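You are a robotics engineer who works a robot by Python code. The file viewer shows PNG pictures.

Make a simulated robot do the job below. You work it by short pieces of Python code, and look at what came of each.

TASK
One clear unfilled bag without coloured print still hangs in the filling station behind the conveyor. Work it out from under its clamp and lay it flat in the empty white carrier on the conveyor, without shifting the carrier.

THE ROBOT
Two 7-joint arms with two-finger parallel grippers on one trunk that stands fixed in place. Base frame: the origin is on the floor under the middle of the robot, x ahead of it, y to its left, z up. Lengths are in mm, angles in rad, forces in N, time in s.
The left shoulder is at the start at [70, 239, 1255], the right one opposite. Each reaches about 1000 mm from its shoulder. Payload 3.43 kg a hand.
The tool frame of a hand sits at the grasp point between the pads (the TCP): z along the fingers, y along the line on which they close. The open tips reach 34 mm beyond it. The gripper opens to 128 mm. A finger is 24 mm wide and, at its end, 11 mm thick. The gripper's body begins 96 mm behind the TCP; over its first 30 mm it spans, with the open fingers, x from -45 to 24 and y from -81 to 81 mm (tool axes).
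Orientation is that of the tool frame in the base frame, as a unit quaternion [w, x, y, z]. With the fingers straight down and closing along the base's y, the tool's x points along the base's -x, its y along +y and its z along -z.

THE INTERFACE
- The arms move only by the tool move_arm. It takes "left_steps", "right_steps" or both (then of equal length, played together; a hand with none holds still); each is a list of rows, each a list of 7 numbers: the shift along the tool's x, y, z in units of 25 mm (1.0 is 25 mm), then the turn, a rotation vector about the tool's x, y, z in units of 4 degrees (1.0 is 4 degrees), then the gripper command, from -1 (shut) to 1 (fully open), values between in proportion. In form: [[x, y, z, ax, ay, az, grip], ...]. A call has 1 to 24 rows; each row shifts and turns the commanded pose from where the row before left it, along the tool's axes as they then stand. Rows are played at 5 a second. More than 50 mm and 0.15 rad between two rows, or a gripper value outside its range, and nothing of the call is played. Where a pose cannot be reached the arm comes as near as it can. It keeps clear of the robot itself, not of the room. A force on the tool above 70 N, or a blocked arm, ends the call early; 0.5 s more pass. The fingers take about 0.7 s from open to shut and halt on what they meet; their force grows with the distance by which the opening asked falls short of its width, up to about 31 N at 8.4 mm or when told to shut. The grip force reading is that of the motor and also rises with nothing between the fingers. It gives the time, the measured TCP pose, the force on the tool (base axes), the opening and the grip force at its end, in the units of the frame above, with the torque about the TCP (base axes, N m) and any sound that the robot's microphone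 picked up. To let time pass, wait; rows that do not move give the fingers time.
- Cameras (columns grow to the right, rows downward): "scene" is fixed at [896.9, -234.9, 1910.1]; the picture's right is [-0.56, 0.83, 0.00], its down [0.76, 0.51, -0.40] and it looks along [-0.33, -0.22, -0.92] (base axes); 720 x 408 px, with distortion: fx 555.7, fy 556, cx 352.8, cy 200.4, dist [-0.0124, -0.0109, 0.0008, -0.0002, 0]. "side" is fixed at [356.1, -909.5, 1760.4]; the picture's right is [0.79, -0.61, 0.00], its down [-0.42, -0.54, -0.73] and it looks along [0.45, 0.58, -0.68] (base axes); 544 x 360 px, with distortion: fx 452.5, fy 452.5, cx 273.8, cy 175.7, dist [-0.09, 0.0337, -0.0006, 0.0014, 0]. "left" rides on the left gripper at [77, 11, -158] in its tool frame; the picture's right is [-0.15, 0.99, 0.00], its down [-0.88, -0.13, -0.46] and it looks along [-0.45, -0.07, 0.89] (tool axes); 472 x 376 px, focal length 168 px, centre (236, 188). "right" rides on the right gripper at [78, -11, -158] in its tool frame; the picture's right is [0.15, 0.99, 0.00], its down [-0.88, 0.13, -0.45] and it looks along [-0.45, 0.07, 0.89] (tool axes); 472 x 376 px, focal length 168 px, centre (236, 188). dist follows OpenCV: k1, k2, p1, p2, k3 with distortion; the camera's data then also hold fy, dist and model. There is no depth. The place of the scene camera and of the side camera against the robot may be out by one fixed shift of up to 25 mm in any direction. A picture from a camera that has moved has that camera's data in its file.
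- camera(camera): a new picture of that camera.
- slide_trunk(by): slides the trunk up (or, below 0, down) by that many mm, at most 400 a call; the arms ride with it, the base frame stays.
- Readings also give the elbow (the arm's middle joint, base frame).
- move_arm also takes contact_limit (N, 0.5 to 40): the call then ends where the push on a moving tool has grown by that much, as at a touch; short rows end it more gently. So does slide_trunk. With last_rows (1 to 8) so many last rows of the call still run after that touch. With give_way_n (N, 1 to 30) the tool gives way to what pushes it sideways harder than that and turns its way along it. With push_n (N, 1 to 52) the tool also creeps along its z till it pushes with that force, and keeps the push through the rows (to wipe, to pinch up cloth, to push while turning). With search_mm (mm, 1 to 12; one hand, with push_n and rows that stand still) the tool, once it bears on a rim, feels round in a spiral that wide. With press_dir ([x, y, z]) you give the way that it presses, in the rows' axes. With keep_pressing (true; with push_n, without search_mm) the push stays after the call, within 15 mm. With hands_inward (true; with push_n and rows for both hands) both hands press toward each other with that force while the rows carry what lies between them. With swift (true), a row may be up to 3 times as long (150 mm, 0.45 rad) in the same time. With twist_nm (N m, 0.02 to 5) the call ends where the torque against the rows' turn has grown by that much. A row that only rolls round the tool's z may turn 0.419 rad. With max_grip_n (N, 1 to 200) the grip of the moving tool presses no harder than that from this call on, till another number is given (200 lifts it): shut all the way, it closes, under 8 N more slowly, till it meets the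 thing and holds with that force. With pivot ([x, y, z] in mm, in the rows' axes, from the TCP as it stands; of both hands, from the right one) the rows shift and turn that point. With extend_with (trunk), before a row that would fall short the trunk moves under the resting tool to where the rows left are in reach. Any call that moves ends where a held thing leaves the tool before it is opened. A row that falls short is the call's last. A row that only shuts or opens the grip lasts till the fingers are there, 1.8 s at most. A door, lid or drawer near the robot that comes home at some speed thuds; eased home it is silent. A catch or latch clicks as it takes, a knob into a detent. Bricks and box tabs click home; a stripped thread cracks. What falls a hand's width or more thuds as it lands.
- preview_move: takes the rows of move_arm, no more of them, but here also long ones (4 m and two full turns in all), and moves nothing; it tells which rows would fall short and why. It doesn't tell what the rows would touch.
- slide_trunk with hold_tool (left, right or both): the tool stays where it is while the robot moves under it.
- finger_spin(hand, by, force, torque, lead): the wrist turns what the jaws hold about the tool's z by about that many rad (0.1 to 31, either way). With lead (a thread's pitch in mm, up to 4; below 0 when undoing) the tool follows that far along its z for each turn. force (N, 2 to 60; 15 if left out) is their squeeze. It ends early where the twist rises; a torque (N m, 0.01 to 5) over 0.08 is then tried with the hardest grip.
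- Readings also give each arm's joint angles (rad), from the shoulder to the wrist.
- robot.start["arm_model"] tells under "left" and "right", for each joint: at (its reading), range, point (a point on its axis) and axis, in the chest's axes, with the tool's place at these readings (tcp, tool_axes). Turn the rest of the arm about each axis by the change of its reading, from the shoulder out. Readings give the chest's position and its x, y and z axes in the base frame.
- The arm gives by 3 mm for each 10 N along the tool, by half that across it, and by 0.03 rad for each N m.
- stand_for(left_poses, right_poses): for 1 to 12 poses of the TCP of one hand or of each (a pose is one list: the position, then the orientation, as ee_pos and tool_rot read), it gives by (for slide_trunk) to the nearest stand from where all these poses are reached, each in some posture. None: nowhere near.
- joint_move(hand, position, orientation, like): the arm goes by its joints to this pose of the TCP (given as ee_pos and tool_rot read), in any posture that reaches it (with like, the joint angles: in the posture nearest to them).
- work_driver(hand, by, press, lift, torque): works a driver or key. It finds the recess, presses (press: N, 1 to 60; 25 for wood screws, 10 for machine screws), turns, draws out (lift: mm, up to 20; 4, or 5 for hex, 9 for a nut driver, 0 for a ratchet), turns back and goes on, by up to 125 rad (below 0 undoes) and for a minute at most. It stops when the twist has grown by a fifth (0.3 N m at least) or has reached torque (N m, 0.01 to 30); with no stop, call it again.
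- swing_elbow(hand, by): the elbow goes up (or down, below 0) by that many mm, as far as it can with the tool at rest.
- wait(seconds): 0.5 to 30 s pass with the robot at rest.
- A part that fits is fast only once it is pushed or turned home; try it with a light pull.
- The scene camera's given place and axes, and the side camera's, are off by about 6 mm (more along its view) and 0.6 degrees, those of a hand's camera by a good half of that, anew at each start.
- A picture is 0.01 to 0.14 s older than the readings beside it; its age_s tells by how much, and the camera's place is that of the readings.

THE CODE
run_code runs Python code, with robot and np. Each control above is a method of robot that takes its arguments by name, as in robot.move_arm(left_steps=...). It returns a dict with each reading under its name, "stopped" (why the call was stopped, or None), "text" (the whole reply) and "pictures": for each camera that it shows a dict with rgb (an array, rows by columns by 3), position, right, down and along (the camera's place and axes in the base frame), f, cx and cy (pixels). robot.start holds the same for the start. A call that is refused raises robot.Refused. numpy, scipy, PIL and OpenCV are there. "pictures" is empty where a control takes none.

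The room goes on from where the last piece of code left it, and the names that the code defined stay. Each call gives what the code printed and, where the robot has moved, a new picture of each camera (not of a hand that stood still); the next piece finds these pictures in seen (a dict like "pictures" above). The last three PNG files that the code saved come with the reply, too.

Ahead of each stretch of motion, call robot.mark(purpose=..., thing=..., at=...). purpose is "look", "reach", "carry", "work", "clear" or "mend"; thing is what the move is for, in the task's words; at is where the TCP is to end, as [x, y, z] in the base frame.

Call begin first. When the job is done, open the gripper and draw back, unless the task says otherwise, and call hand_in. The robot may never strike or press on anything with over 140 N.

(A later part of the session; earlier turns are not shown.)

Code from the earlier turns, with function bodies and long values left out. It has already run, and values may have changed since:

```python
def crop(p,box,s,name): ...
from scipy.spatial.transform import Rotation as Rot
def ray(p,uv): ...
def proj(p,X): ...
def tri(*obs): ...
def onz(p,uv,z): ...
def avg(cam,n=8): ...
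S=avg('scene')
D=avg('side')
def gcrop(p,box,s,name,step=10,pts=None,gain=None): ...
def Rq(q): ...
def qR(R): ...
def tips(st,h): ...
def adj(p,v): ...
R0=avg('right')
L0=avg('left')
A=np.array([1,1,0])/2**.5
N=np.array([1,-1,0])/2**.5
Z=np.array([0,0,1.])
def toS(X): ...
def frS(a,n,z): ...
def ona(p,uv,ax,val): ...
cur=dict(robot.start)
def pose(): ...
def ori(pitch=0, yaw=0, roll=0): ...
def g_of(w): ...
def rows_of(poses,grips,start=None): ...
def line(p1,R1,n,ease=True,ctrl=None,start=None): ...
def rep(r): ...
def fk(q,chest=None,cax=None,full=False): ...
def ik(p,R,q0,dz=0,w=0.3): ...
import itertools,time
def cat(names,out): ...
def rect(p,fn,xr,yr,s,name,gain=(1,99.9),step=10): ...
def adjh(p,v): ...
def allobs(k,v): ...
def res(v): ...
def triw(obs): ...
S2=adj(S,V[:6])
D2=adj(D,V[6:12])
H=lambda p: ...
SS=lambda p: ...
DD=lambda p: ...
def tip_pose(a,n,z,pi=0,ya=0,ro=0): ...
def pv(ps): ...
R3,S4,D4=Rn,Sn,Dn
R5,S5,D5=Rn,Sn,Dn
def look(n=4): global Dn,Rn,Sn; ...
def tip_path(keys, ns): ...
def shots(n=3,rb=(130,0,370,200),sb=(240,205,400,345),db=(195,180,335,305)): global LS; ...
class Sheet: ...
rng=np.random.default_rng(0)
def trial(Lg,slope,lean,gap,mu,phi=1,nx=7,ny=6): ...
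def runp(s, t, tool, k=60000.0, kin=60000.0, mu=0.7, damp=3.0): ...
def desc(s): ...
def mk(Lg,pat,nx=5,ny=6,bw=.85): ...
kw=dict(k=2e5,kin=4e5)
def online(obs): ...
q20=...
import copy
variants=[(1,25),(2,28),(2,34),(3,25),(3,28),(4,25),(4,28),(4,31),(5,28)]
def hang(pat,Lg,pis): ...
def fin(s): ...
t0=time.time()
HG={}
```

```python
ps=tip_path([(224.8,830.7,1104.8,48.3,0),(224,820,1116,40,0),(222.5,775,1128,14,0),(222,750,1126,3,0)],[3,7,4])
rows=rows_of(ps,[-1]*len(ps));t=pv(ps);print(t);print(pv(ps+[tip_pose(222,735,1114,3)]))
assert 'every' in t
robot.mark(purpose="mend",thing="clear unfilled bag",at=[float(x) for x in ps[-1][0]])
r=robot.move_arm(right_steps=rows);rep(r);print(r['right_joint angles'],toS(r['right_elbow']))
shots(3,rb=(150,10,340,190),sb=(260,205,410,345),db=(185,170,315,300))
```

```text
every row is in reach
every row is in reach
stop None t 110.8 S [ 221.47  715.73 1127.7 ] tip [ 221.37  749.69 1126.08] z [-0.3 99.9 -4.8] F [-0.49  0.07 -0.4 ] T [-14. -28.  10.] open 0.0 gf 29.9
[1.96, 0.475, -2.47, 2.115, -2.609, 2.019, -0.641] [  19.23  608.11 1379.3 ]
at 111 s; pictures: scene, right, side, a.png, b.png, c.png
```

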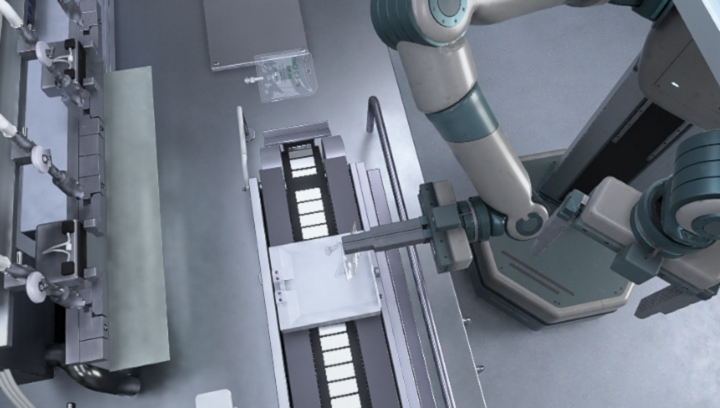

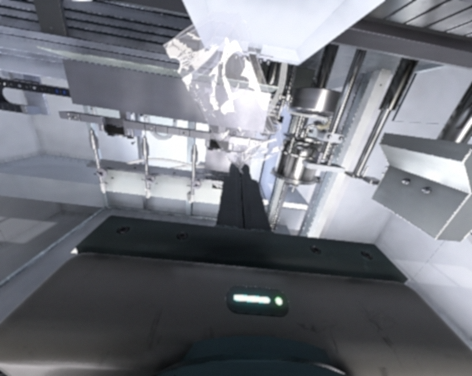

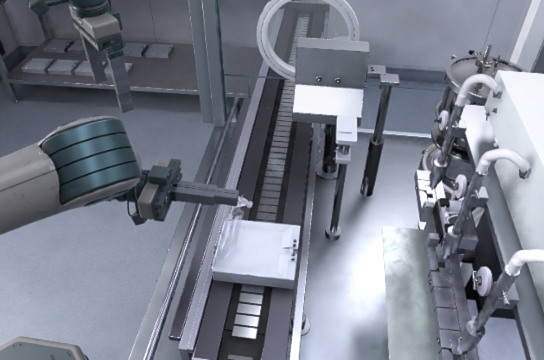

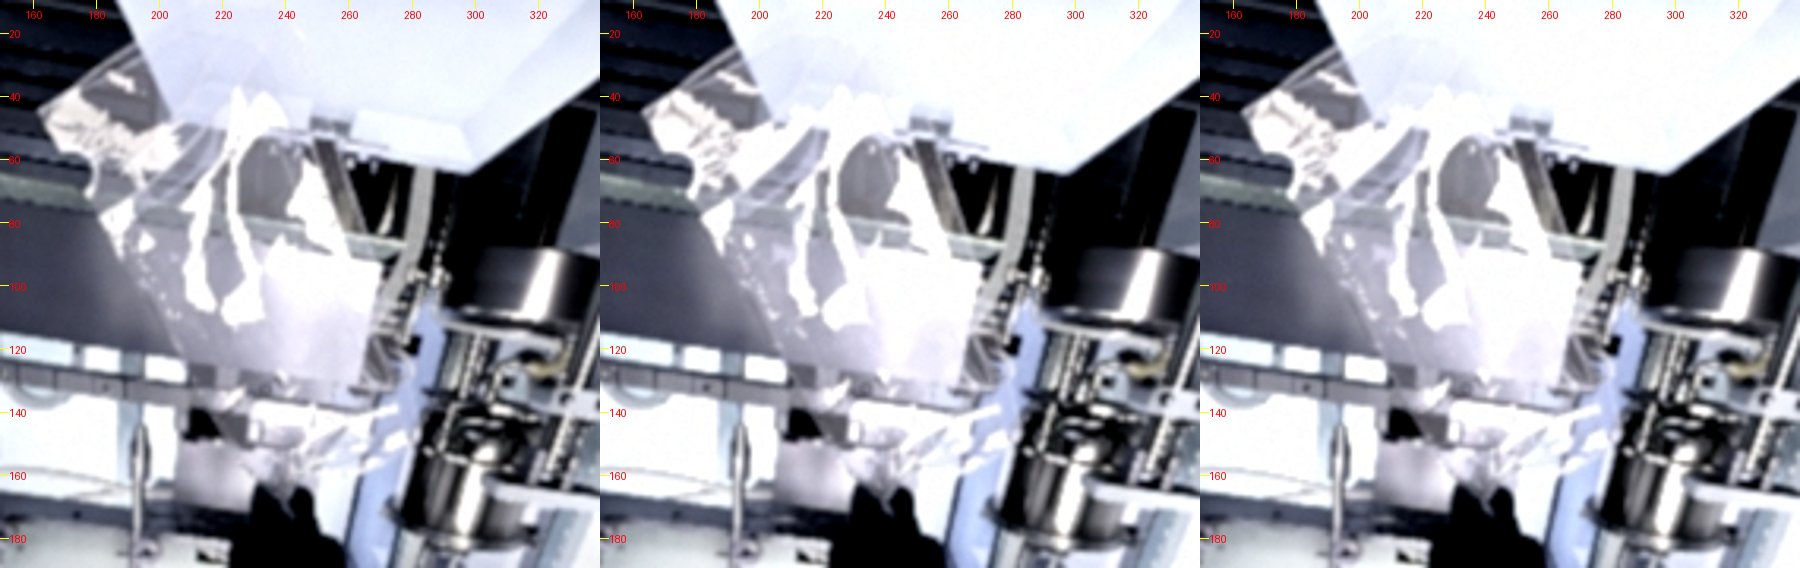

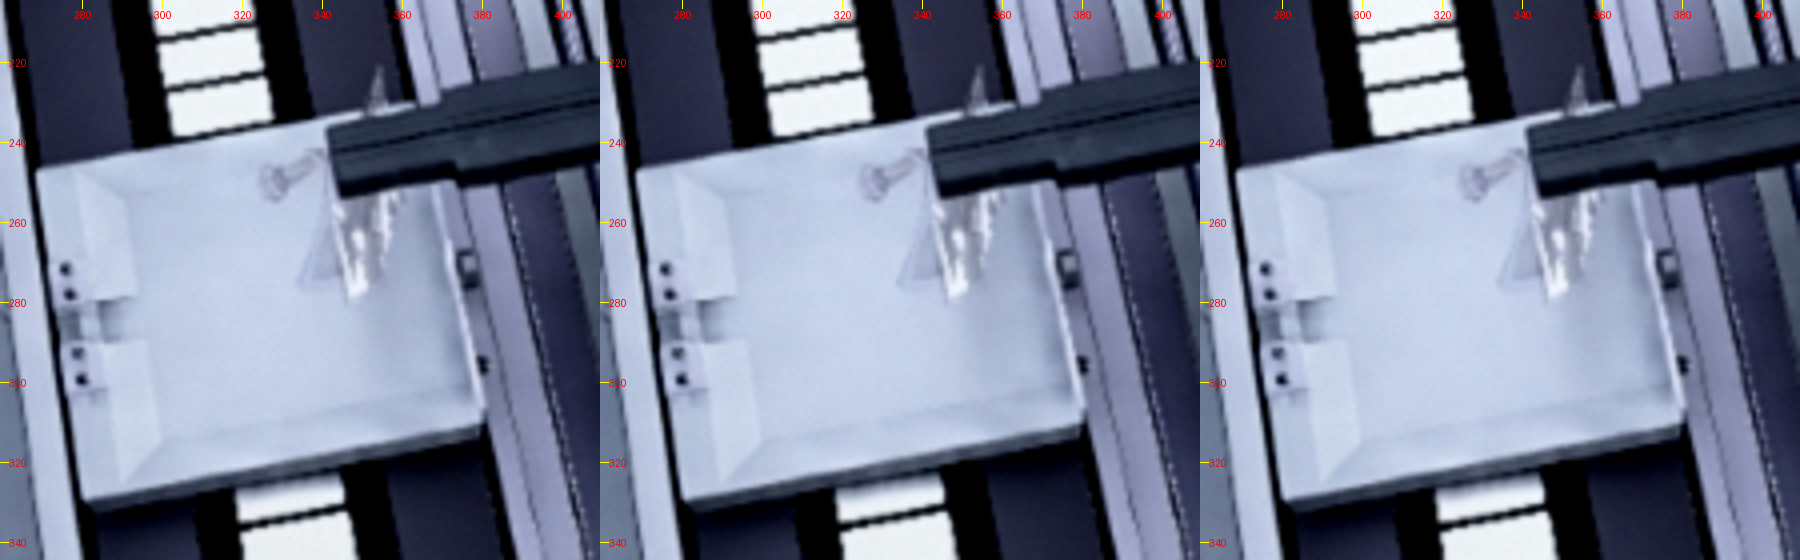

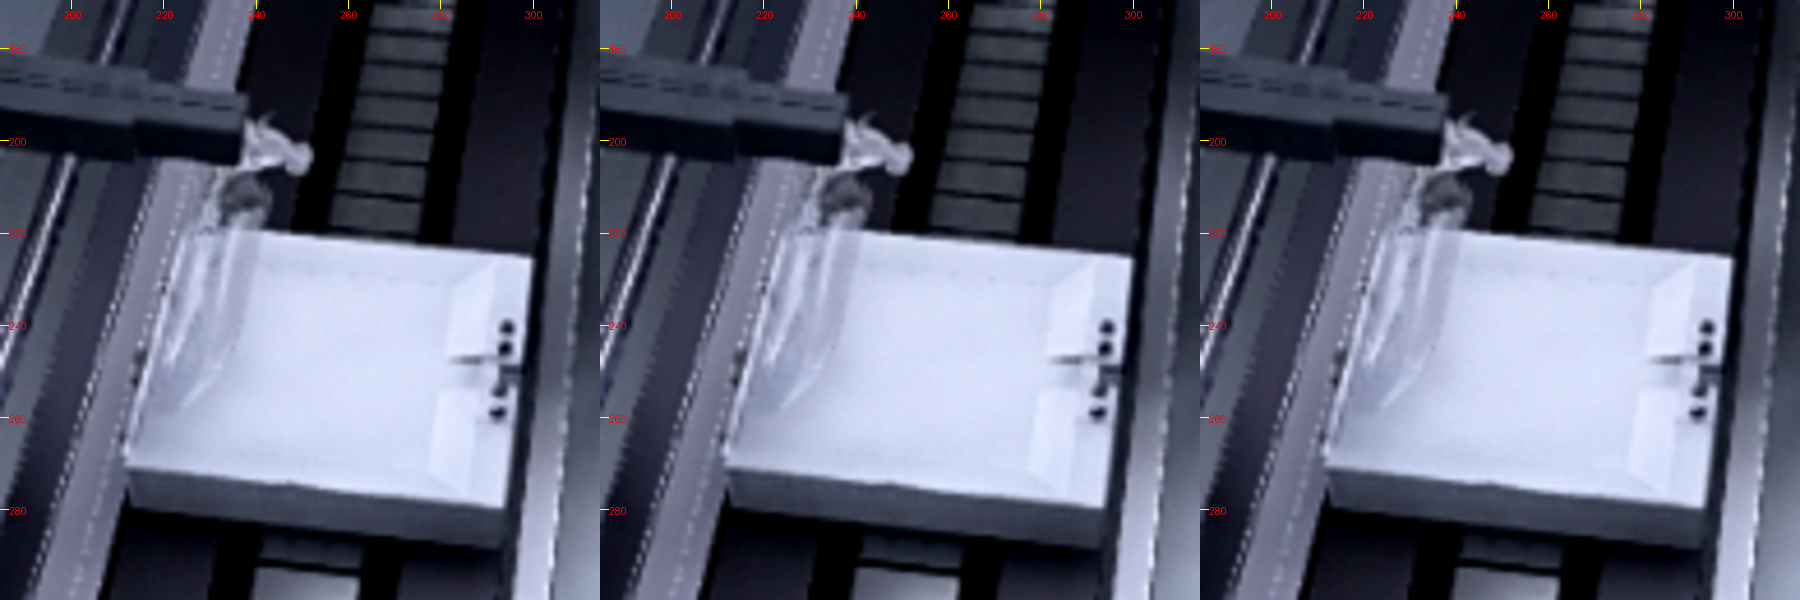

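```python
Rn=avg('right',12);Sn=avg('scene',12);Dn=avg('side',12)
gcrop(Rn,(150,5,300,185),7,'a.png',gain=(10,100));gcrop(Sn,(315,212,380,290),14,'b.png',gain=(15,100));gcrop(Dn,(205,185,265,270),14,'c.png',gain=(3,100))
Hn=H(Rn)
for nm,ob in {'spine end':[(Hn,(161,44)),(S2,(354,221))],'kink':[(Hn,(279,110)),(S2,(349,279))],'corner':[(Hn,(280,140)),(S2,(334.5,276))],'port':[(S2,(326,251)),(D2,(251,204))]}.items():
    X,e=triw(ob);print(nm,toS(X),e,proj(S2,X),proj(D2,X),proj(Hn,X))
```

```text
spine end [ 146.73  717.11 1019.97] [array([-0.4,  0.1]), array([-0. ,  0.4])] [[353.97 221.45]] [[217.05 260.32]] [[160.62  44.07]]
kink [ 253.39  746.35 1050.56] [array([-0.5,  0.1]), array([0.3, 0.6])] [[349.27 279.6 ]] [[240.5  211.88]] [[278.48 110.07]]
corner [ 261.61  767.17 1083.59] [array([-5.6,  0.5]), array([2.4, 5.5])] [[336.91 281.53]] [[250.46 198.92]] [[274.44 140.48]]
port [ 220.27  775.74 1112.31] [array([-0.1,  0.1]), array([-0.1,  0. ])] [[325.89 251.05]] [[250.85 204.02]] [[237.72 156.83]]
at 111 s; pictures: a.png, b.png, c.png
```

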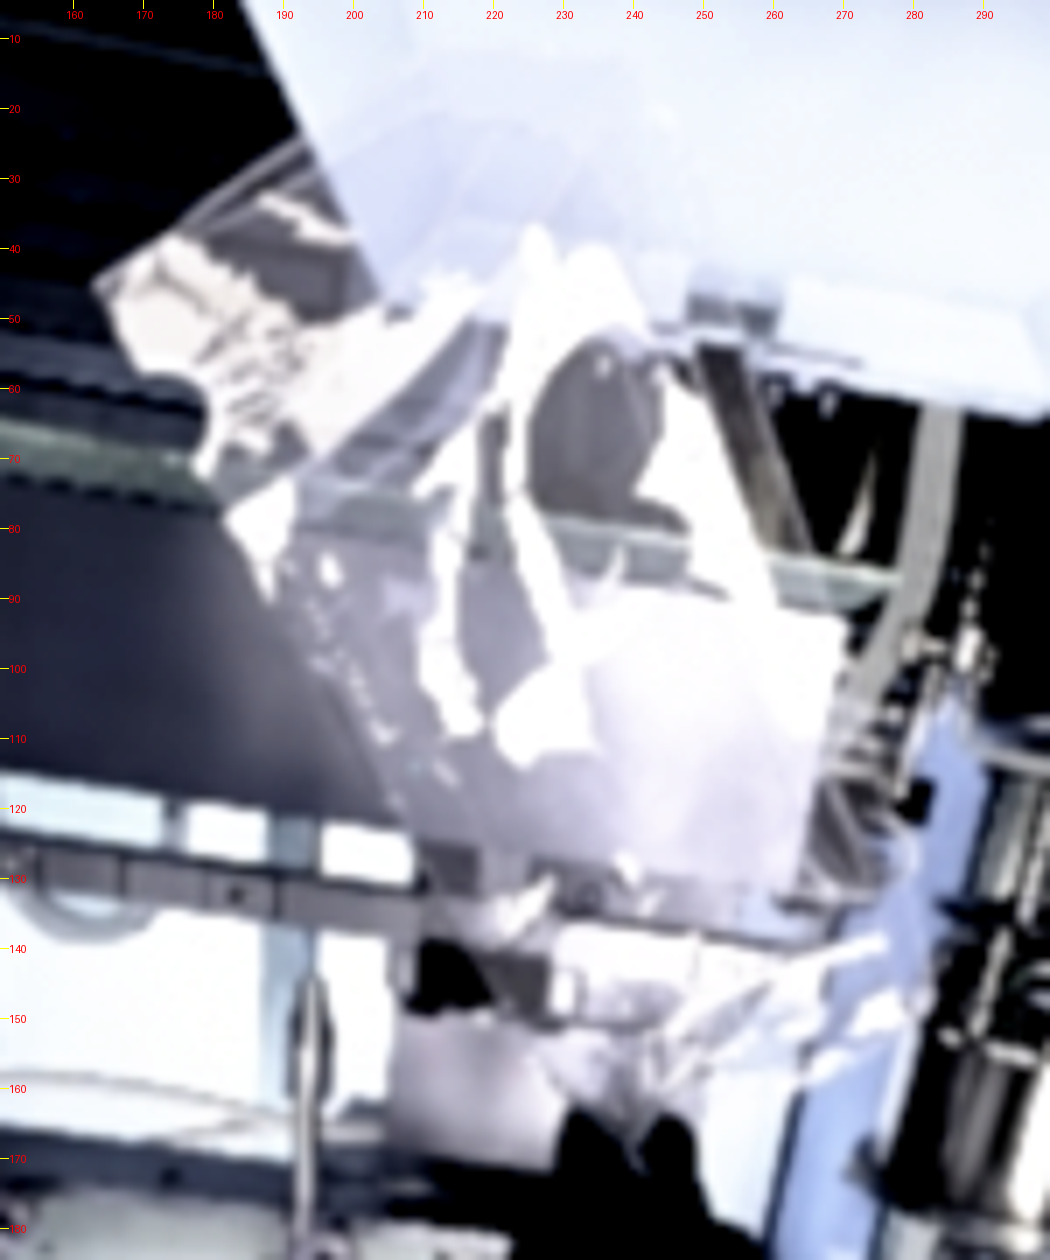

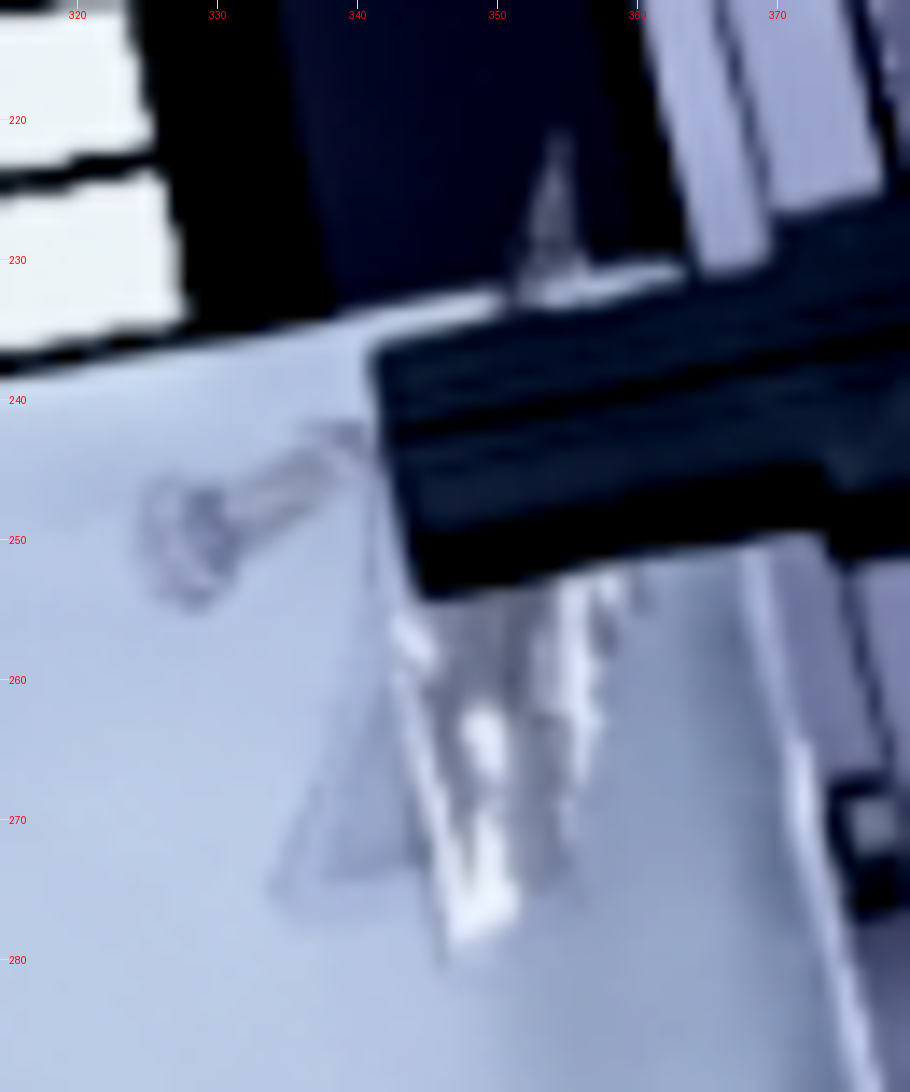

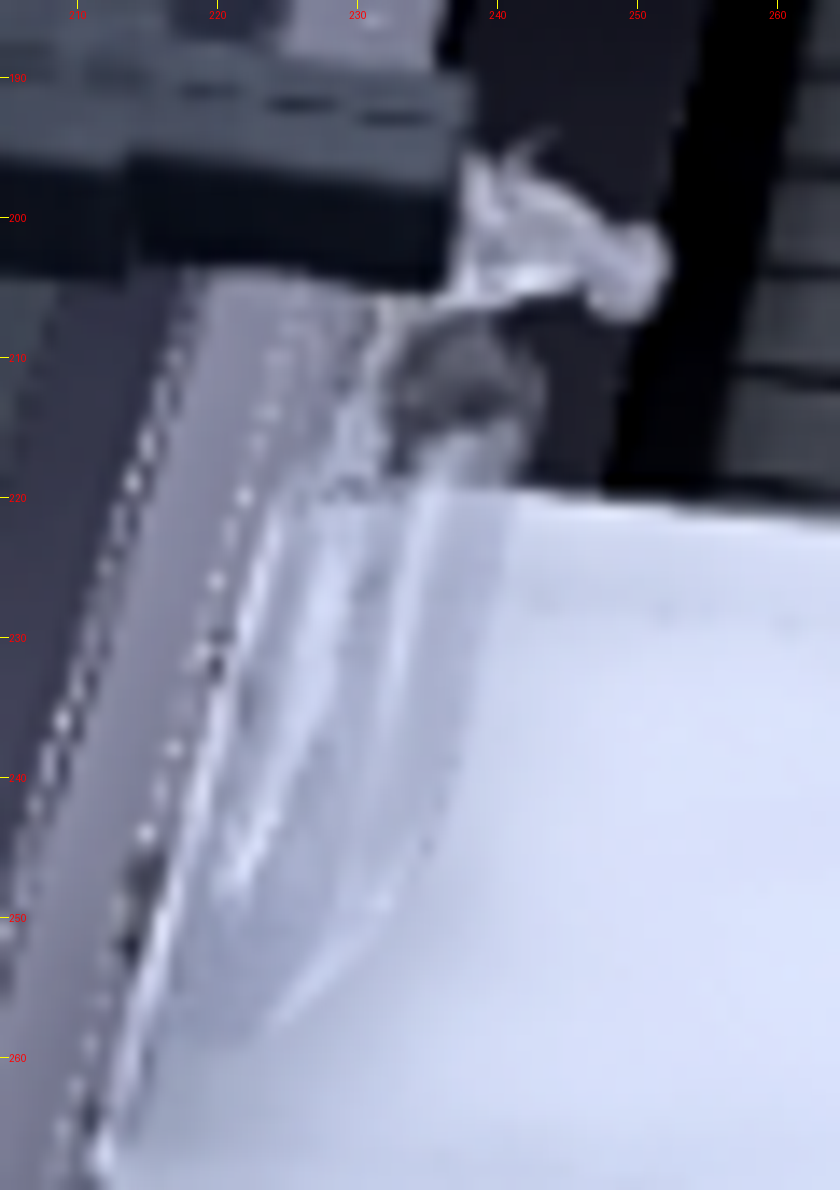

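```python
def diff(p,bg,box,s,name,ref,k=5):
    a=p['rgb'].astype(float);b=bg['rgb'].astype(float)
    x0,y0,x1,y1=ref;g=np.median(a[y0:y1,x0:x1]/np.maximum(b[y0:y1,x0:x1],1),axis=(0,1))
    gcrop(np.clip(128+k*(a/g-b),0,255).astype(np.uint8),box,s,name)
diff(Sn,S,(315,212,380,290),14,'a.png',(295,295,325,312));diff(Dn,D,(205,185,265,270),14,'b.png',(262,235,280,268))
gcrop(Rn,(215,90,300,180),12,'c.png',gain=(15,100))
for nm,ob in {'A':[(S2,(334.5,276)),(D2,(243,212))],'B':[(S2,(347.5,280)),(D2,(243.5,194))],'B2':[(S2,(347.5,280)),(Hn,(284,146))]}.items():
    X,e=triw(ob);print(nm,toS(X),e,proj(S2,X),proj(D2,X),proj(Hn,X))
```

```text
A [ 245.14  763.06 1060.76] [array([ 3.3, -1.2]), array([4.5, 0.2])] [[337.8  274.81]] [[247.55 212.2 ]] [[265.89 118.7 ]]
B [ 264.84  751.84 1092.58] [array([-0.2,  0.1]), array([-0.3,  0. ])] [[347.26 280.09]] [[243.17 194.01]] [[278.06 150.8 ]]
B2 [ 267.16  750.16 1086.48] [array([1.1, 2.4]), array([-2.3,  0.1])] [[348.65 282.44]] [[242.69 195.25]] [[281.68 146.13]]
at 111 s; pictures: a.png, b.png, c.png
```

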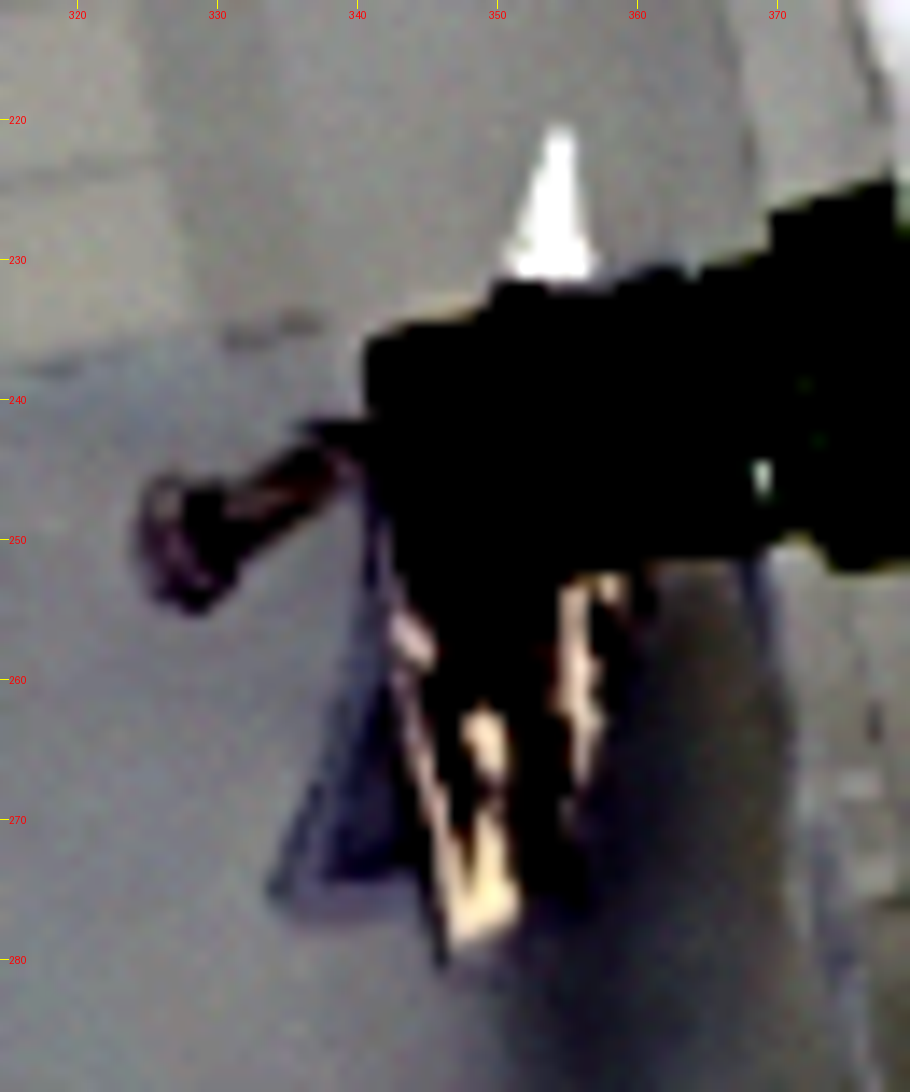

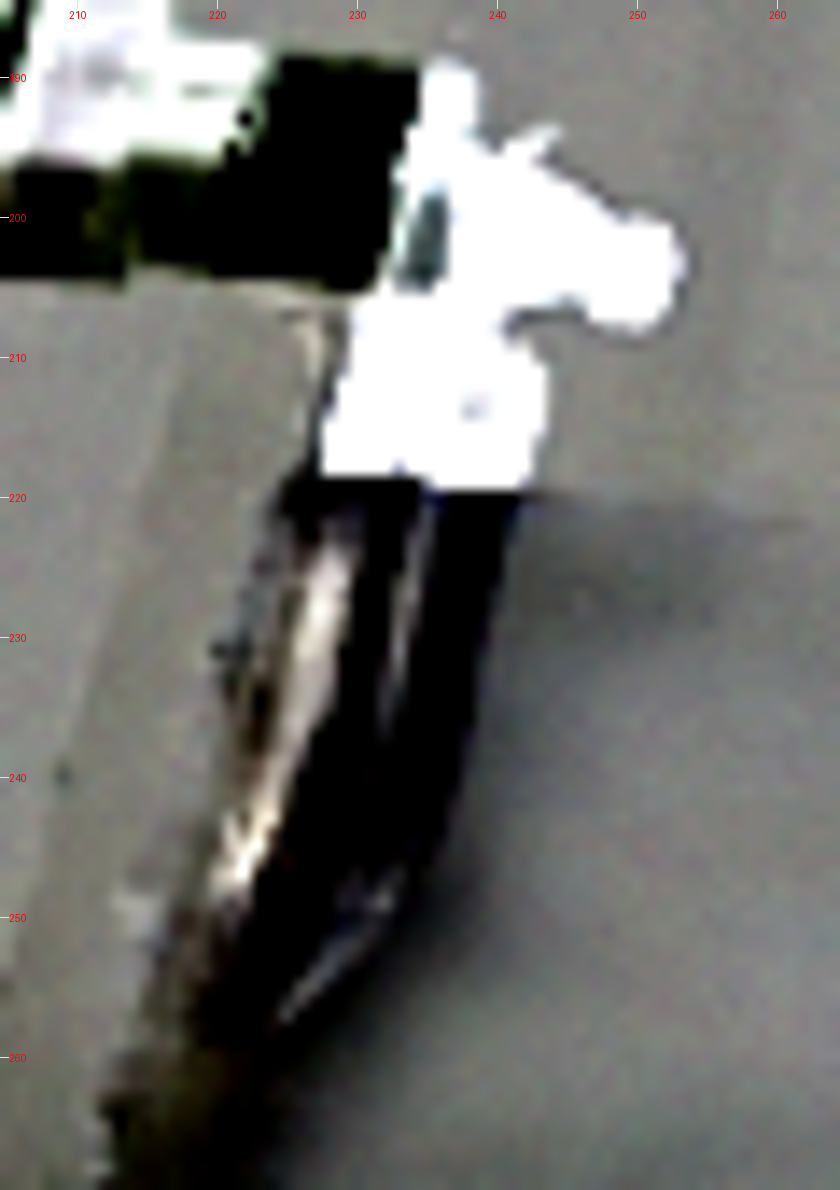

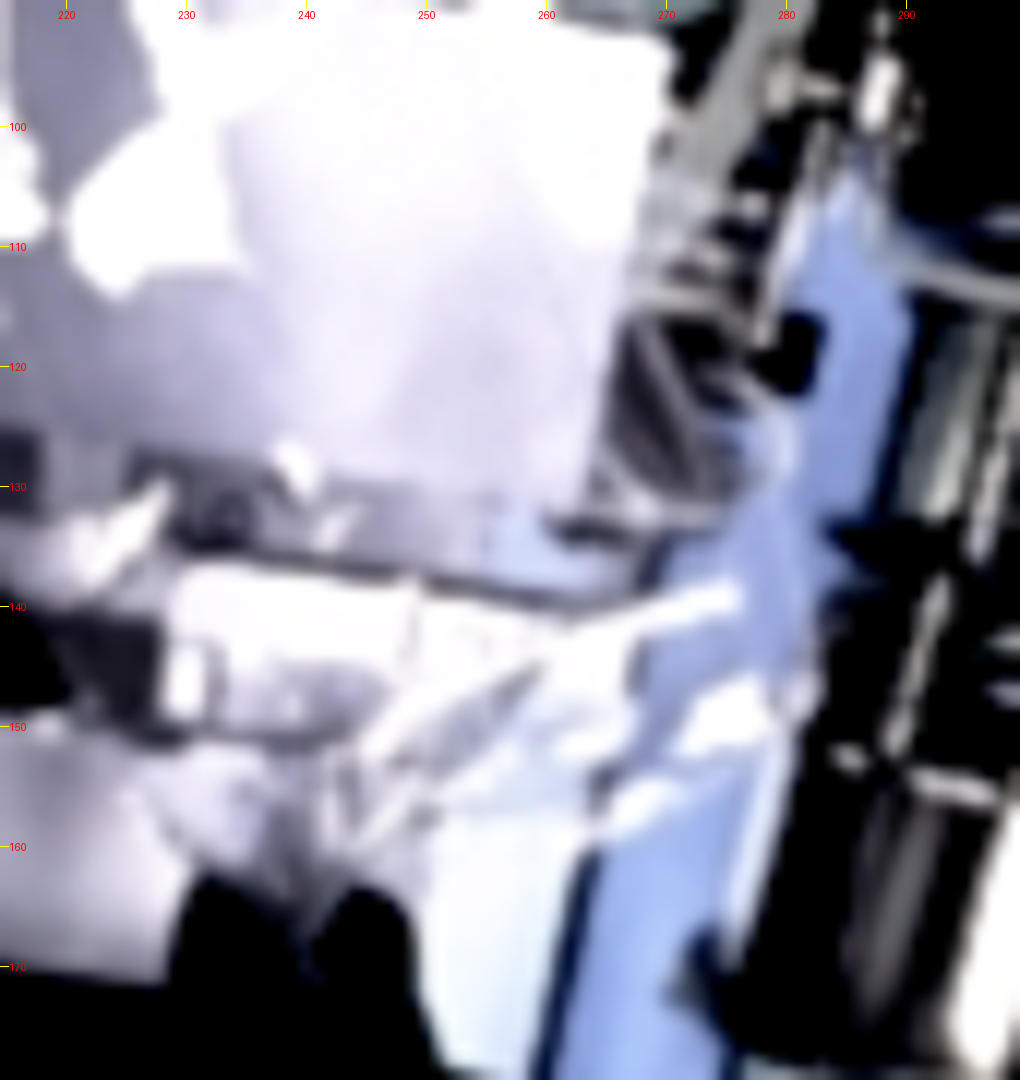

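```python
Rn=avg('right',30);Sn=avg('scene',20);Dn=avg('side',20)
def st_(p,lo_,hi_,ch=0):return np.repeat(np.clip((p['rgb'][...,ch:ch+1].astype(float)-lo_)/(hi_-lo_)*255,0,255).astype(np.uint8),3,2)
print(Rn['rgb'][5:40:2,218,0])
gcrop(st_(Rn,200,245),(155,0,275,80),11,'a.png')
diff(Dn,D,(205,185,265,270),12,'b.png',(262,235,280,268),k=2);diff(Sn,S,(315,212,380,290),12,'c.png',(295,295,325,312),k=2)
```

```text
[246 246 246 246 242 242 242 242 243 237 238 239 237 234 231 232 237 234]
at 111 s; pictures: a.png, b.png, c.png
```

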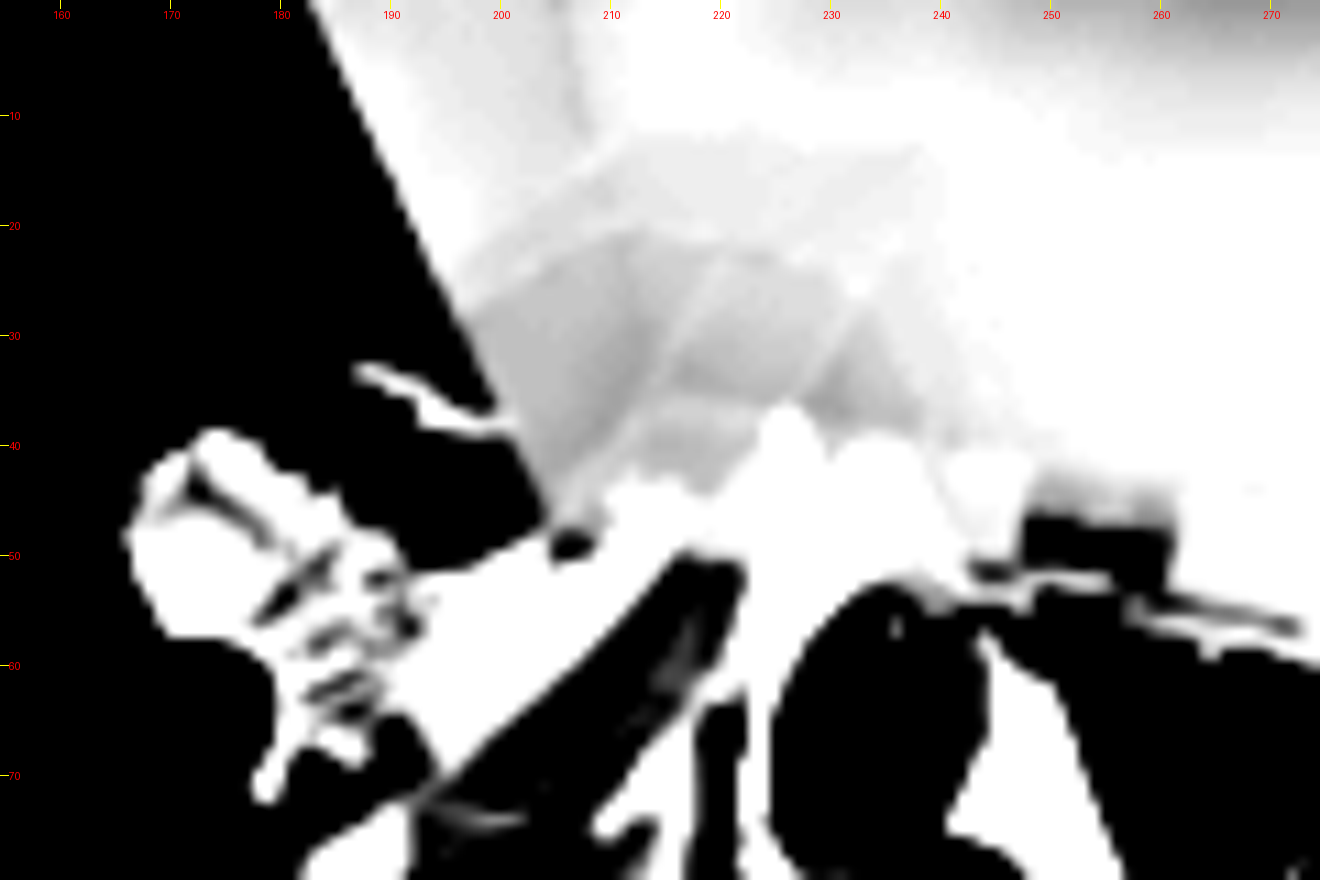

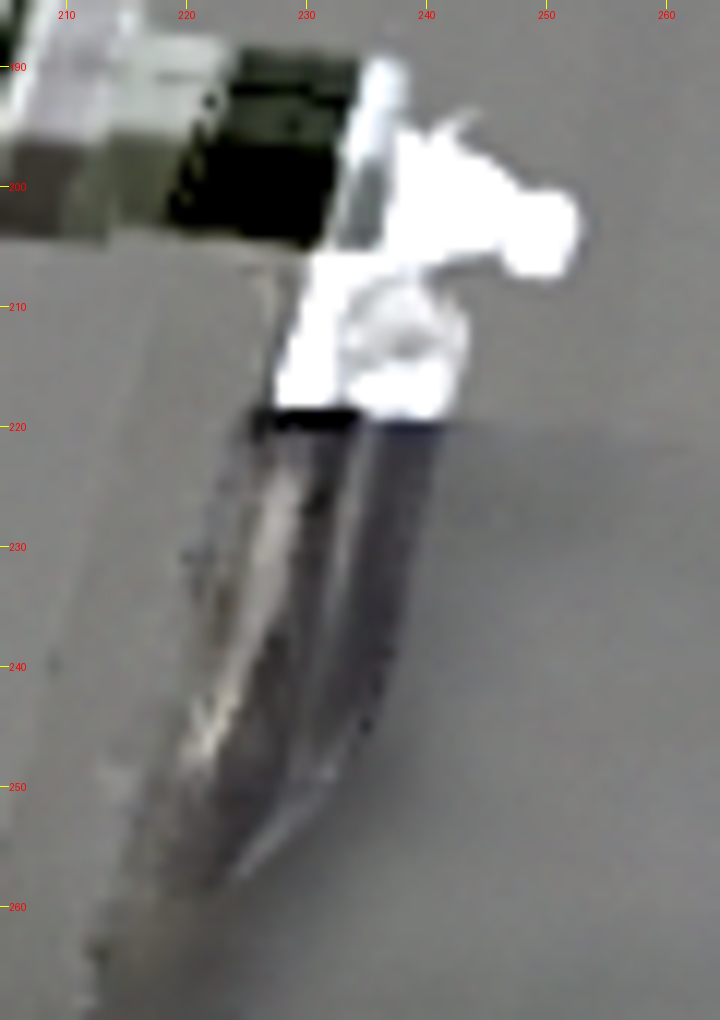

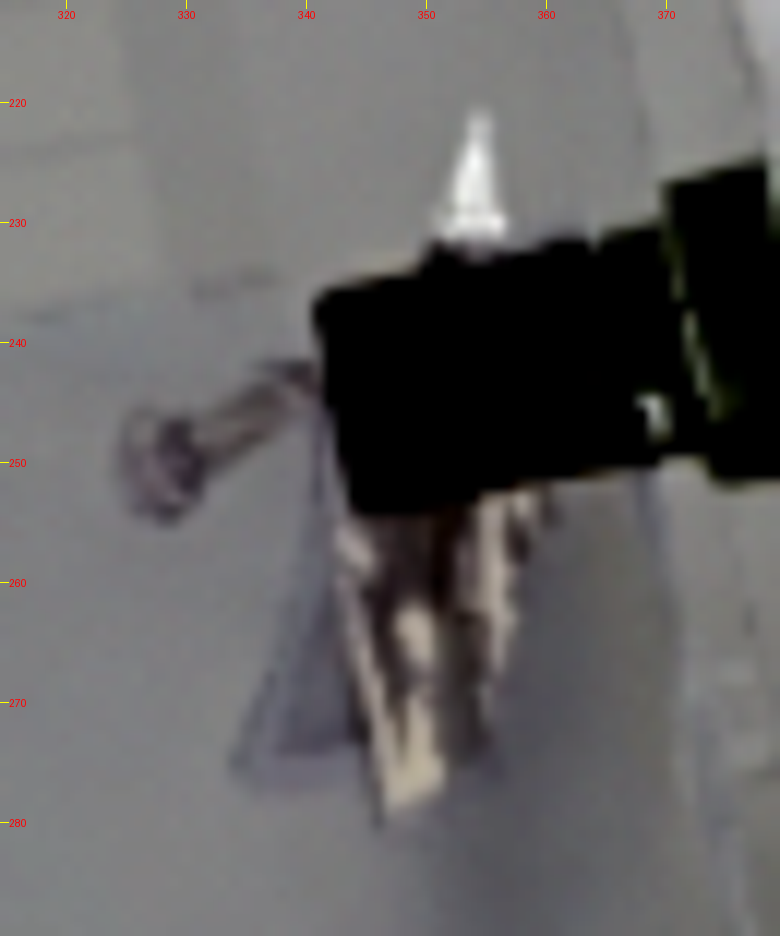

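```python
def runq(s,t,tool,mu=.7,damp=2.,face=15,tw=0.):
    # point hold at the tips; their end face (normal = tool z) keeps the first edges in front of it
    dt=.001;ids=[s.top-1,s.top+1,s.top+s.nx]
    for i in range(int(t/dt)):
        p,zt=tool(i*dt);d=s.x[ids]-p
        pen=np.maximum(-(d@zt)-np.linalg.norm(d,axis=1)*np.sin(np.radians(face)),0)
        s.v[ids]+=dt*1e5*pen[:,None]*zt
        if tw:s.v[ids[2],0]-=dt*tw;s.v[ids[:2],0]+=dt*tw/2
        s.run(.00101,pin=lambda _:p,mu=mu,damp=damp)
def wings(s):
    o=[]
    for j in (0,s.ny-1):
        c=s.x[j*s.nx+s.top];o.append([int(np.degrees(np.arctan2(*(s.x[j*s.nx+i]-c)[[1,0]]))) for i in (0,s.nx-1)])
    return o
def start(pat,Lg,nx=5,yaw=68,tw=2000,bw=.85):
    s=mk(Lg,pat,nx,bw=bw);s.tent(np.zeros(3),58,7);s.x=s.x@Rot.from_euler('z',-yaw,degrees=True).as_matrix().T+[0,0,160]
    runq(s,3,lambda t:(np.array([0,0,160.]),np.array([0,1.,0])),damp=5,tw=tw);return s
ST={}
for pat,nx,Lgs in ((1,5,(22,25,28)),(2,5,(25,28,31)),(3,5,(23,26,29)),(4,5,(22,25,28)),(5,5,(22,25,28)),(3,7,(18,21,24)),(3,3,(35,40))):
    for Lg in Lgs:
        s=start(pat,Lg,nx);ST[pat,nx,Lg]=s;print(pat,nx,Lg,desc(s),wings(s),int(160-s.x[:,2].min()))
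```

```text
1 5 22 end[ -63.   -5. -117.] corner[ 55.   2. -32.] sep top 5 bot 31 [[1, 7], [23, -14]] 141
1 5 25 end[ -56.   -7. -121.] corner[ 53.  17. -30.] sep top 22 bot 66 [[17, -4], [48, -35]] 138
1 5 28 end[ -42.  -18. -125.] corner[ 34.  49. -22.] sep top 64 bot 88 [[55, -9], [81, -35]] 135
2 5 25 end[ -65.   -5. -116.] corner[ 56.   4. -31.] sep top 1 bot 0 [[4, 3], [4, 3]] 142
2 5 28 end[ -31.  -30. -126.] corner[ -8.  62. -13.] sep top 99 bot 80 [[97, -8], [94, -4]] 137
2 5 31 end[  -1.   -1. -133.] corner[-63.  11.   0.] sep top 128 bot 109 [[170, -7], [170, -7]] 133
3 5 23 end[ -65.   -5. -116.] corner[ 56.   4. -31.] sep top 0 bot 0 [[4, 3], [4, 4]] 142
3 5 26 end[ -55.   -8. -121.] corner[ 44.  40. -22.] sep top 52 bot 63 [[42, -9], [40, -37]] 140
3 5 29 end[ -29.  -22. -128.] corner[-6. 63. -9.] sep top 99 bot 94 [[95, -9], [91, -32]] 136
4 5 22 end[ -65.   -5. -116.] corner[ 56.   4. -31.] sep top 0 bot 0 [[4, 4], [4, 4]] 142
4 5 25 end[ -59.   -6. -119.] corner[ 53.  19. -30.] sep top 27 bot 52 [[19, -7], [38, -26]] 139
4 5 28 end[ -37.  -22. -126.] corner[ 18.  58. -18.] sep top 80 bot 87 [[72, -9], [88, -25]] 135
5 5 22 end[ -65.   -5. -116.] corner[ 56.   4. -31.] sep top 0 bot 0 [[4, 4], [4, 4]] 142
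5 5 25 end[ -65.   -5. -116.] corner[ 56.   4. -31.] sep top 1 bot 1 [[4, 3], [4, 3]] 142
5 5 28 end[ -33.  -27. -126.] corner[  3.  62. -15.] sep top 91 bot 88 [[87, -7], [95, -16]] 136
3 7 18 end[ -59.   -6. -119.] corner[ 55.  13. -29.] sep top 5 bot 32 [[13, 10], [19, -19]] 142
3 7 21 end[ -50.   -4. -123.] corner[ 50.  31. -22.] sep top 28 bot 64 [[31, 7], [31, -51]] 141
3 7 24 end[ -41.  -13. -126.] corner[ 29.  54. -15.] sep top 64 bot 79 [[61, -2], [54, -47]] 139
3 3 35 end[ -70.   -0. -113.] corner[ 54.   1. -34.] sep top 1 bot 1 [[0, 0], [0, 0]] 141
3 3 40 end[  -2.   -5. -133.] corner[-59.  25.   0.] sep top 128 bot 109 [[157, -15], [157, -15]] 133
at 111 s; pictures: none, as the robot has not moved
```

```python
VS=[(1,5,22),(2,5,25),(3,5,23),(4,5,22),(5,5,25),(3,7,18),(3,3,35)]
def follow(s,keys,mu=.7,tw=1000,zt=np.array([0,1.,0])):
    # keys: (duration,[x,y,z])
    for T_,p1 in keys:
        p0_=s.x[s.top].copy();p1=np.array(p1,float)
        runq(s,T_,lambda t:(p0_+(p1-p0_)*min((t+.001)/T_,1),zt),mu=mu,tw=tw)
t0=time.time()
for nm,keys in {'-a z131':[(.5,[0,0,141]),(.6,[-35,0,139]),(1,[-85,0,131]),(.7,[-85,0,131])],
 '-a z125':[(.5,[0,0,140]),(.6,[-35,0,136]),(1,[-90,0,125]),(.7,[-90,0,125])],
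 '-a-n z129':[(.5,[0,0,141]),(.6,[-35,-5,138]),(1,[-75,-40,129]),(.7,[-75,-40,129])],
 '+a z125':[(.5,[0,0,138]),(1.2,[50,0,125]),(.7,[50,0,125])],
 '-a,+a':[(.5,[0,0,141]),(.6,[-35,0,139]),(.8,[-72,0,131]),(1,[-20,0,131]),(.5,[-20,0,131])]}.items():
    print(nm)
    for v in VS:
        s=copy.deepcopy(ST[v]);follow(s,keys);print('   ',v,desc(s),wings(s))
print(time.time()-t0)
```

```text
-a z131
    (1, 5, 22) end[ -38.    6. -127.] corner[ 55.   1. -32.] sep top 10 bot 86 [[1, -7], [30, -80]]
    (2, 5, 25) end[  10.  -37. -127.] corner[56. 30. -4.] sep top 94 bot 42 [[28, 124], [37, 83]]
    (3, 5, 23) end[ -13.   47. -120.] corner[ 56. -22. -21.] sep top 0 bot 5 [[-21, -21], [-33, -28]]
    (4, 5, 22) end[ -26.   46. -118.] corner[ 55. -22. -24.] sep top 0 bot 0 [[-21, -21], [-28, -28]]
    (5, 5, 25) end[  -6.  -22. -131.] corner[63. -8. -2.] sep top 102 bot 47 [[-7, 98], [12, 64]]
    (3, 7, 18) end[  -8.    9. -131.] corner[53. 35. -2.] sep top 56 bot 104 [[33, -5], [26, -126]]
    (3, 3, 35) end[   3.    8. -131.] corner[ 62. -17.  -0.] sep top 0 bot 0 [[-15, -14], [-18, -18]]
-a z125
    (1, 5, 22) end[  -5.  -14. -125.] corner[ 42.  31. -36.] sep top 15 bot 109 [[36, 20], [90, -87]]
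    (2, 5, 25) end[  18.  -37. -125.] corner[ 44.  43. -11.] sep top 111 bot 102 [[44, 172], [18, 173]]
    (3, 5, 23) end[ -12.   41. -121.] corner[ 56. -24. -18.] sep top 9 bot 8 [[-23, -15], [-27, -18]]
    (4, 5, 22) end[ -21.   52. -114.] corner[ 55. -22. -24.] sep top 0 bot 0 [[-22, -21], [-30, -30]]
    (5, 5, 25) end[ -17.    7. -125.] corner[ 50. -21. -34.] sep top 59 bot 109 [[-23, 38], [-100, 79]]
    (3, 7, 18) end[  22.  -31. -125.] corner[-16.  59. -17.] sep top 33 bot 63 [[105, 83], [75, -11]]
    (3, 3, 35) end[  30.  -43. -115.] corner[ 24.  57. -15.] sep top 7 bot 0 [[67, 60], [64, 64]]
-a-n z129
    (1, 5, 22) end[ -27.   31. -126.] corner[ 45. -27. -33.] sep top 22 bot 80 [[-31, -7], [32, -66]]
    (2, 5, 25) end[ -22.  -27. -128.] corner[ 61. -15.  -9.] sep top 117 bot 104 [[-13, 121], [-21, 127]]
    (3, 5, 23) end[ -34.   57. -112.] corner[ 53. -20. -29.] sep top 0 bot 1 [[-20, -20], [-19, -17]]
    (4, 5, 22) end[ -41.   52. -112.] corner[ 53. -21. -29.] sep top 0 bot 0 [[-21, -21], [-13, -13]]
    (5, 5, 25) end[ -20.   33. -126.] corner[ 55. -25. -17.] sep top 13 bot 17 [[-24, -12], [-19, -2]]
    (3, 7, 18) end[ -29.   30. -126.] corner[ 55. -23. -22.] sep top 15 bot 67 [[-22, -26], [17, -59]]
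    (3, 3, 35) end[ -13.   42. -119.] corner[ 60. -17. -14.] sep top 0 bot 0 [[-15, -15], [-16, -16]]
+a z125
    (1, 5, 22) end[ -84.   -1. -103.] corner[ 42.   0. -47.] sep top 2 bot 80 [[0, 2], [56, -54]]
    (2, 5, 25) end[-102.   -4.  -86.] corner[ 41.   9. -49.] sep top 13 bot 30 [[11, -5], [26, -20]]
    (3, 5, 23) end[-79.  52. -93.] corner[ 39. -22. -45.] sep top 6 bot 6 [[-29, -23], [-62, -70]]
    (4, 5, 22) end[-83. -27. -99.] corner[ 43.  23. -42.] sep top 6 bot 0 [[27, 34], [56, 57]]
    (5, 5, 25) end[-91.  29. -92.] corner[ 40. -21. -45.] sep top 2 bot 7 [[-27, -24], [-53, -45]]
    (3, 7, 18) end[ -76.  -14. -108.] corner[ 46.  21. -39.] sep top 15 bot 74 [[24, 13], [62, -51]]
    (3, 3, 35) end[-103.   10.  -83.] corner[ 39. -11. -49.] sep top 0 bot 0 [[-16, -16], [-19, -19]]
-a,+a
    (1, 5, 22) end[ -71.    1. -113.] corner[ 47.  -9. -43.] sep top 9 bot 79 [[-10, 0], [51, -54]]
    (2, 5, 25) end[ -46.  -37. -119.] corner[ 59.   4. -24.] sep top 80 bot 36 [[3, 88], [42, 82]]
    (3, 5, 23) end[ -62.   -3. -110.] corner[ 50.  22. -33.] sep top 0 bot 5 [[23, 23], [20, 25]]
    (4, 5, 22) end[ -66.  -16. -112.] corner[ 48.  28. -32.] sep top 0 bot 0 [[30, 30], [43, 43]]
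    (5, 5, 25) end[ -66.  -18. -114.] corner[ 54. -16. -30.] sep top 69 bot 38 [[-16, 57], [2, 48]]
    (3, 7, 18) end[ -71.   -4. -112.] corner[ 51.  17. -34.] sep top 16 bot 62 [[17, 4], [44, -47]]
    (3, 3, 35) end[ -51.    6. -111.] corner[ 56. -17. -27.] sep top 7 bot 0 [[-16, -9], [-14, -13]]
30.561646223068237
at 111 s; pictures: none, as the robot has not moved
```

```python
t0=time.time()
for v in [(1,5,22),(2,5,25),(2,5,29),(2,5,34),(3,5,24),(4,5,24),(5,5,25),(5,5,28),(3,7,18),(2,7,22),(2,7,26),(3,3,35),(3,3,45)]:
    o=str(v)
    for gap in (0,12,30):
        ar=[]
        for i in range(4):
            s=mk(v[2],v[0],v[1]);s.tent(np.zeros(3),55+rng.normal(0,2),7,rng.normal(0,3));s.x[:,2]+=gap-s.x[:,2].min();s.v=rng.normal(0,3,s.x.shape);s.run(1.0,mu=rng.uniform(.4,1));ar.append(s.stat()[0])
        o+=f' | {gap}: {ar}'
    print(o)
print(time.time()-t0)
rect(H(R3),lambda a,z:a*A+1110*N+z*Z,(170,330),(1140,980),6,'a.png',gain=(30,100))
gcrop(R5,(190,35,310,180),8,'b.png',gain=(25,100))
```

```text
(1, 5, 22) | 0: [0.5, 0.46, 0.73, 0.74] | 12: [0.73, 0.7, 0.73, 0.72] | 30: [0.71, 0.76, 0.71, 0.74]
(2, 5, 25) | 0: [0.69, 1.0, 0.71, 0.88] | 12: [0.73, 1.0, 0.81, 0.71] | 30: [1.0, 1.0, 0.78, 1.0]
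(2, 5, 29) | 0: [1.0, 1.0, 1.0, 1.0] | 12: [1.0, 1.0, 1.0, 1.0] | 30: [1.0, 1.0, 1.0, 1.0]
(2, 5, 34) | 0: [1.0, 1.0, 1.0, 1.0] | 12: [1.0, 1.0, 1.0, 1.0] | 30: [1.0, 1.0, 1.0, 1.0]
(3, 5, 24) | 0: [0.52, 0.69, 0.73, 0.5] | 12: [0.7, 0.72, 0.74, 0.76] | 30: [0.74, 0.92, 0.79, 0.8]
(4, 5, 24) | 0: [0.72, 0.72, 0.22, 0.61] | 12: [0.72, 0.5, 0.71, 0.5] | 30: [0.5, 0.72, 1.0, 0.5]
(5, 5, 25) | 0: [0.54, 0.33, 0.7, 0.61] | 12: [0.74, 0.73, 0.74, 0.74] | 30: [0.73, 0.73, 0.79, 0.73]
(5, 5, 28) | 0: [0.74, 0.73, 1.0, 1.0] | 12: [0.72, 0.8, 0.73, 0.78] | 30: [1.0, 0.69, 1.0, 1.0]
(3, 7, 18) | 0: [0.5, 0.5, 0.49, 0.5] | 12: [0.56, 0.72, 0.65, 0.66] | 30: [0.61, 0.79, 0.61, 0.63]
(2, 7, 22) | 0: [0.54, 1.0, 1.0, 0.51] | 12: [0.79, 0.94, 0.75, 0.87] | 30: [1.0, 1.0, 0.73, 1.0]
(2, 7, 26) | 0: [0.95, 0.84, 0.94, 1.0] | 12: [1.0, 0.8, 1.0, 0.89] | 30: [1.0, 0.97, 1.0, 1.0]
(3, 3, 35) | 0: [0.04, 0.07, 0.5, 0.06] | 12: [0.02, 0.5, 0.5, 0.11] | 30: [0.5, 0.25, 0.21, 0.5]
(3, 3, 45) | 0: [1.0, 0.22, 1.0, 1.0] | 12: [1.0, 1.0, 1.0, 1.0] | 30: [1.0, 1.0, 1.0, 1.0]
31.09536075592041
at 111 s; pictures: a.png, b.png
```

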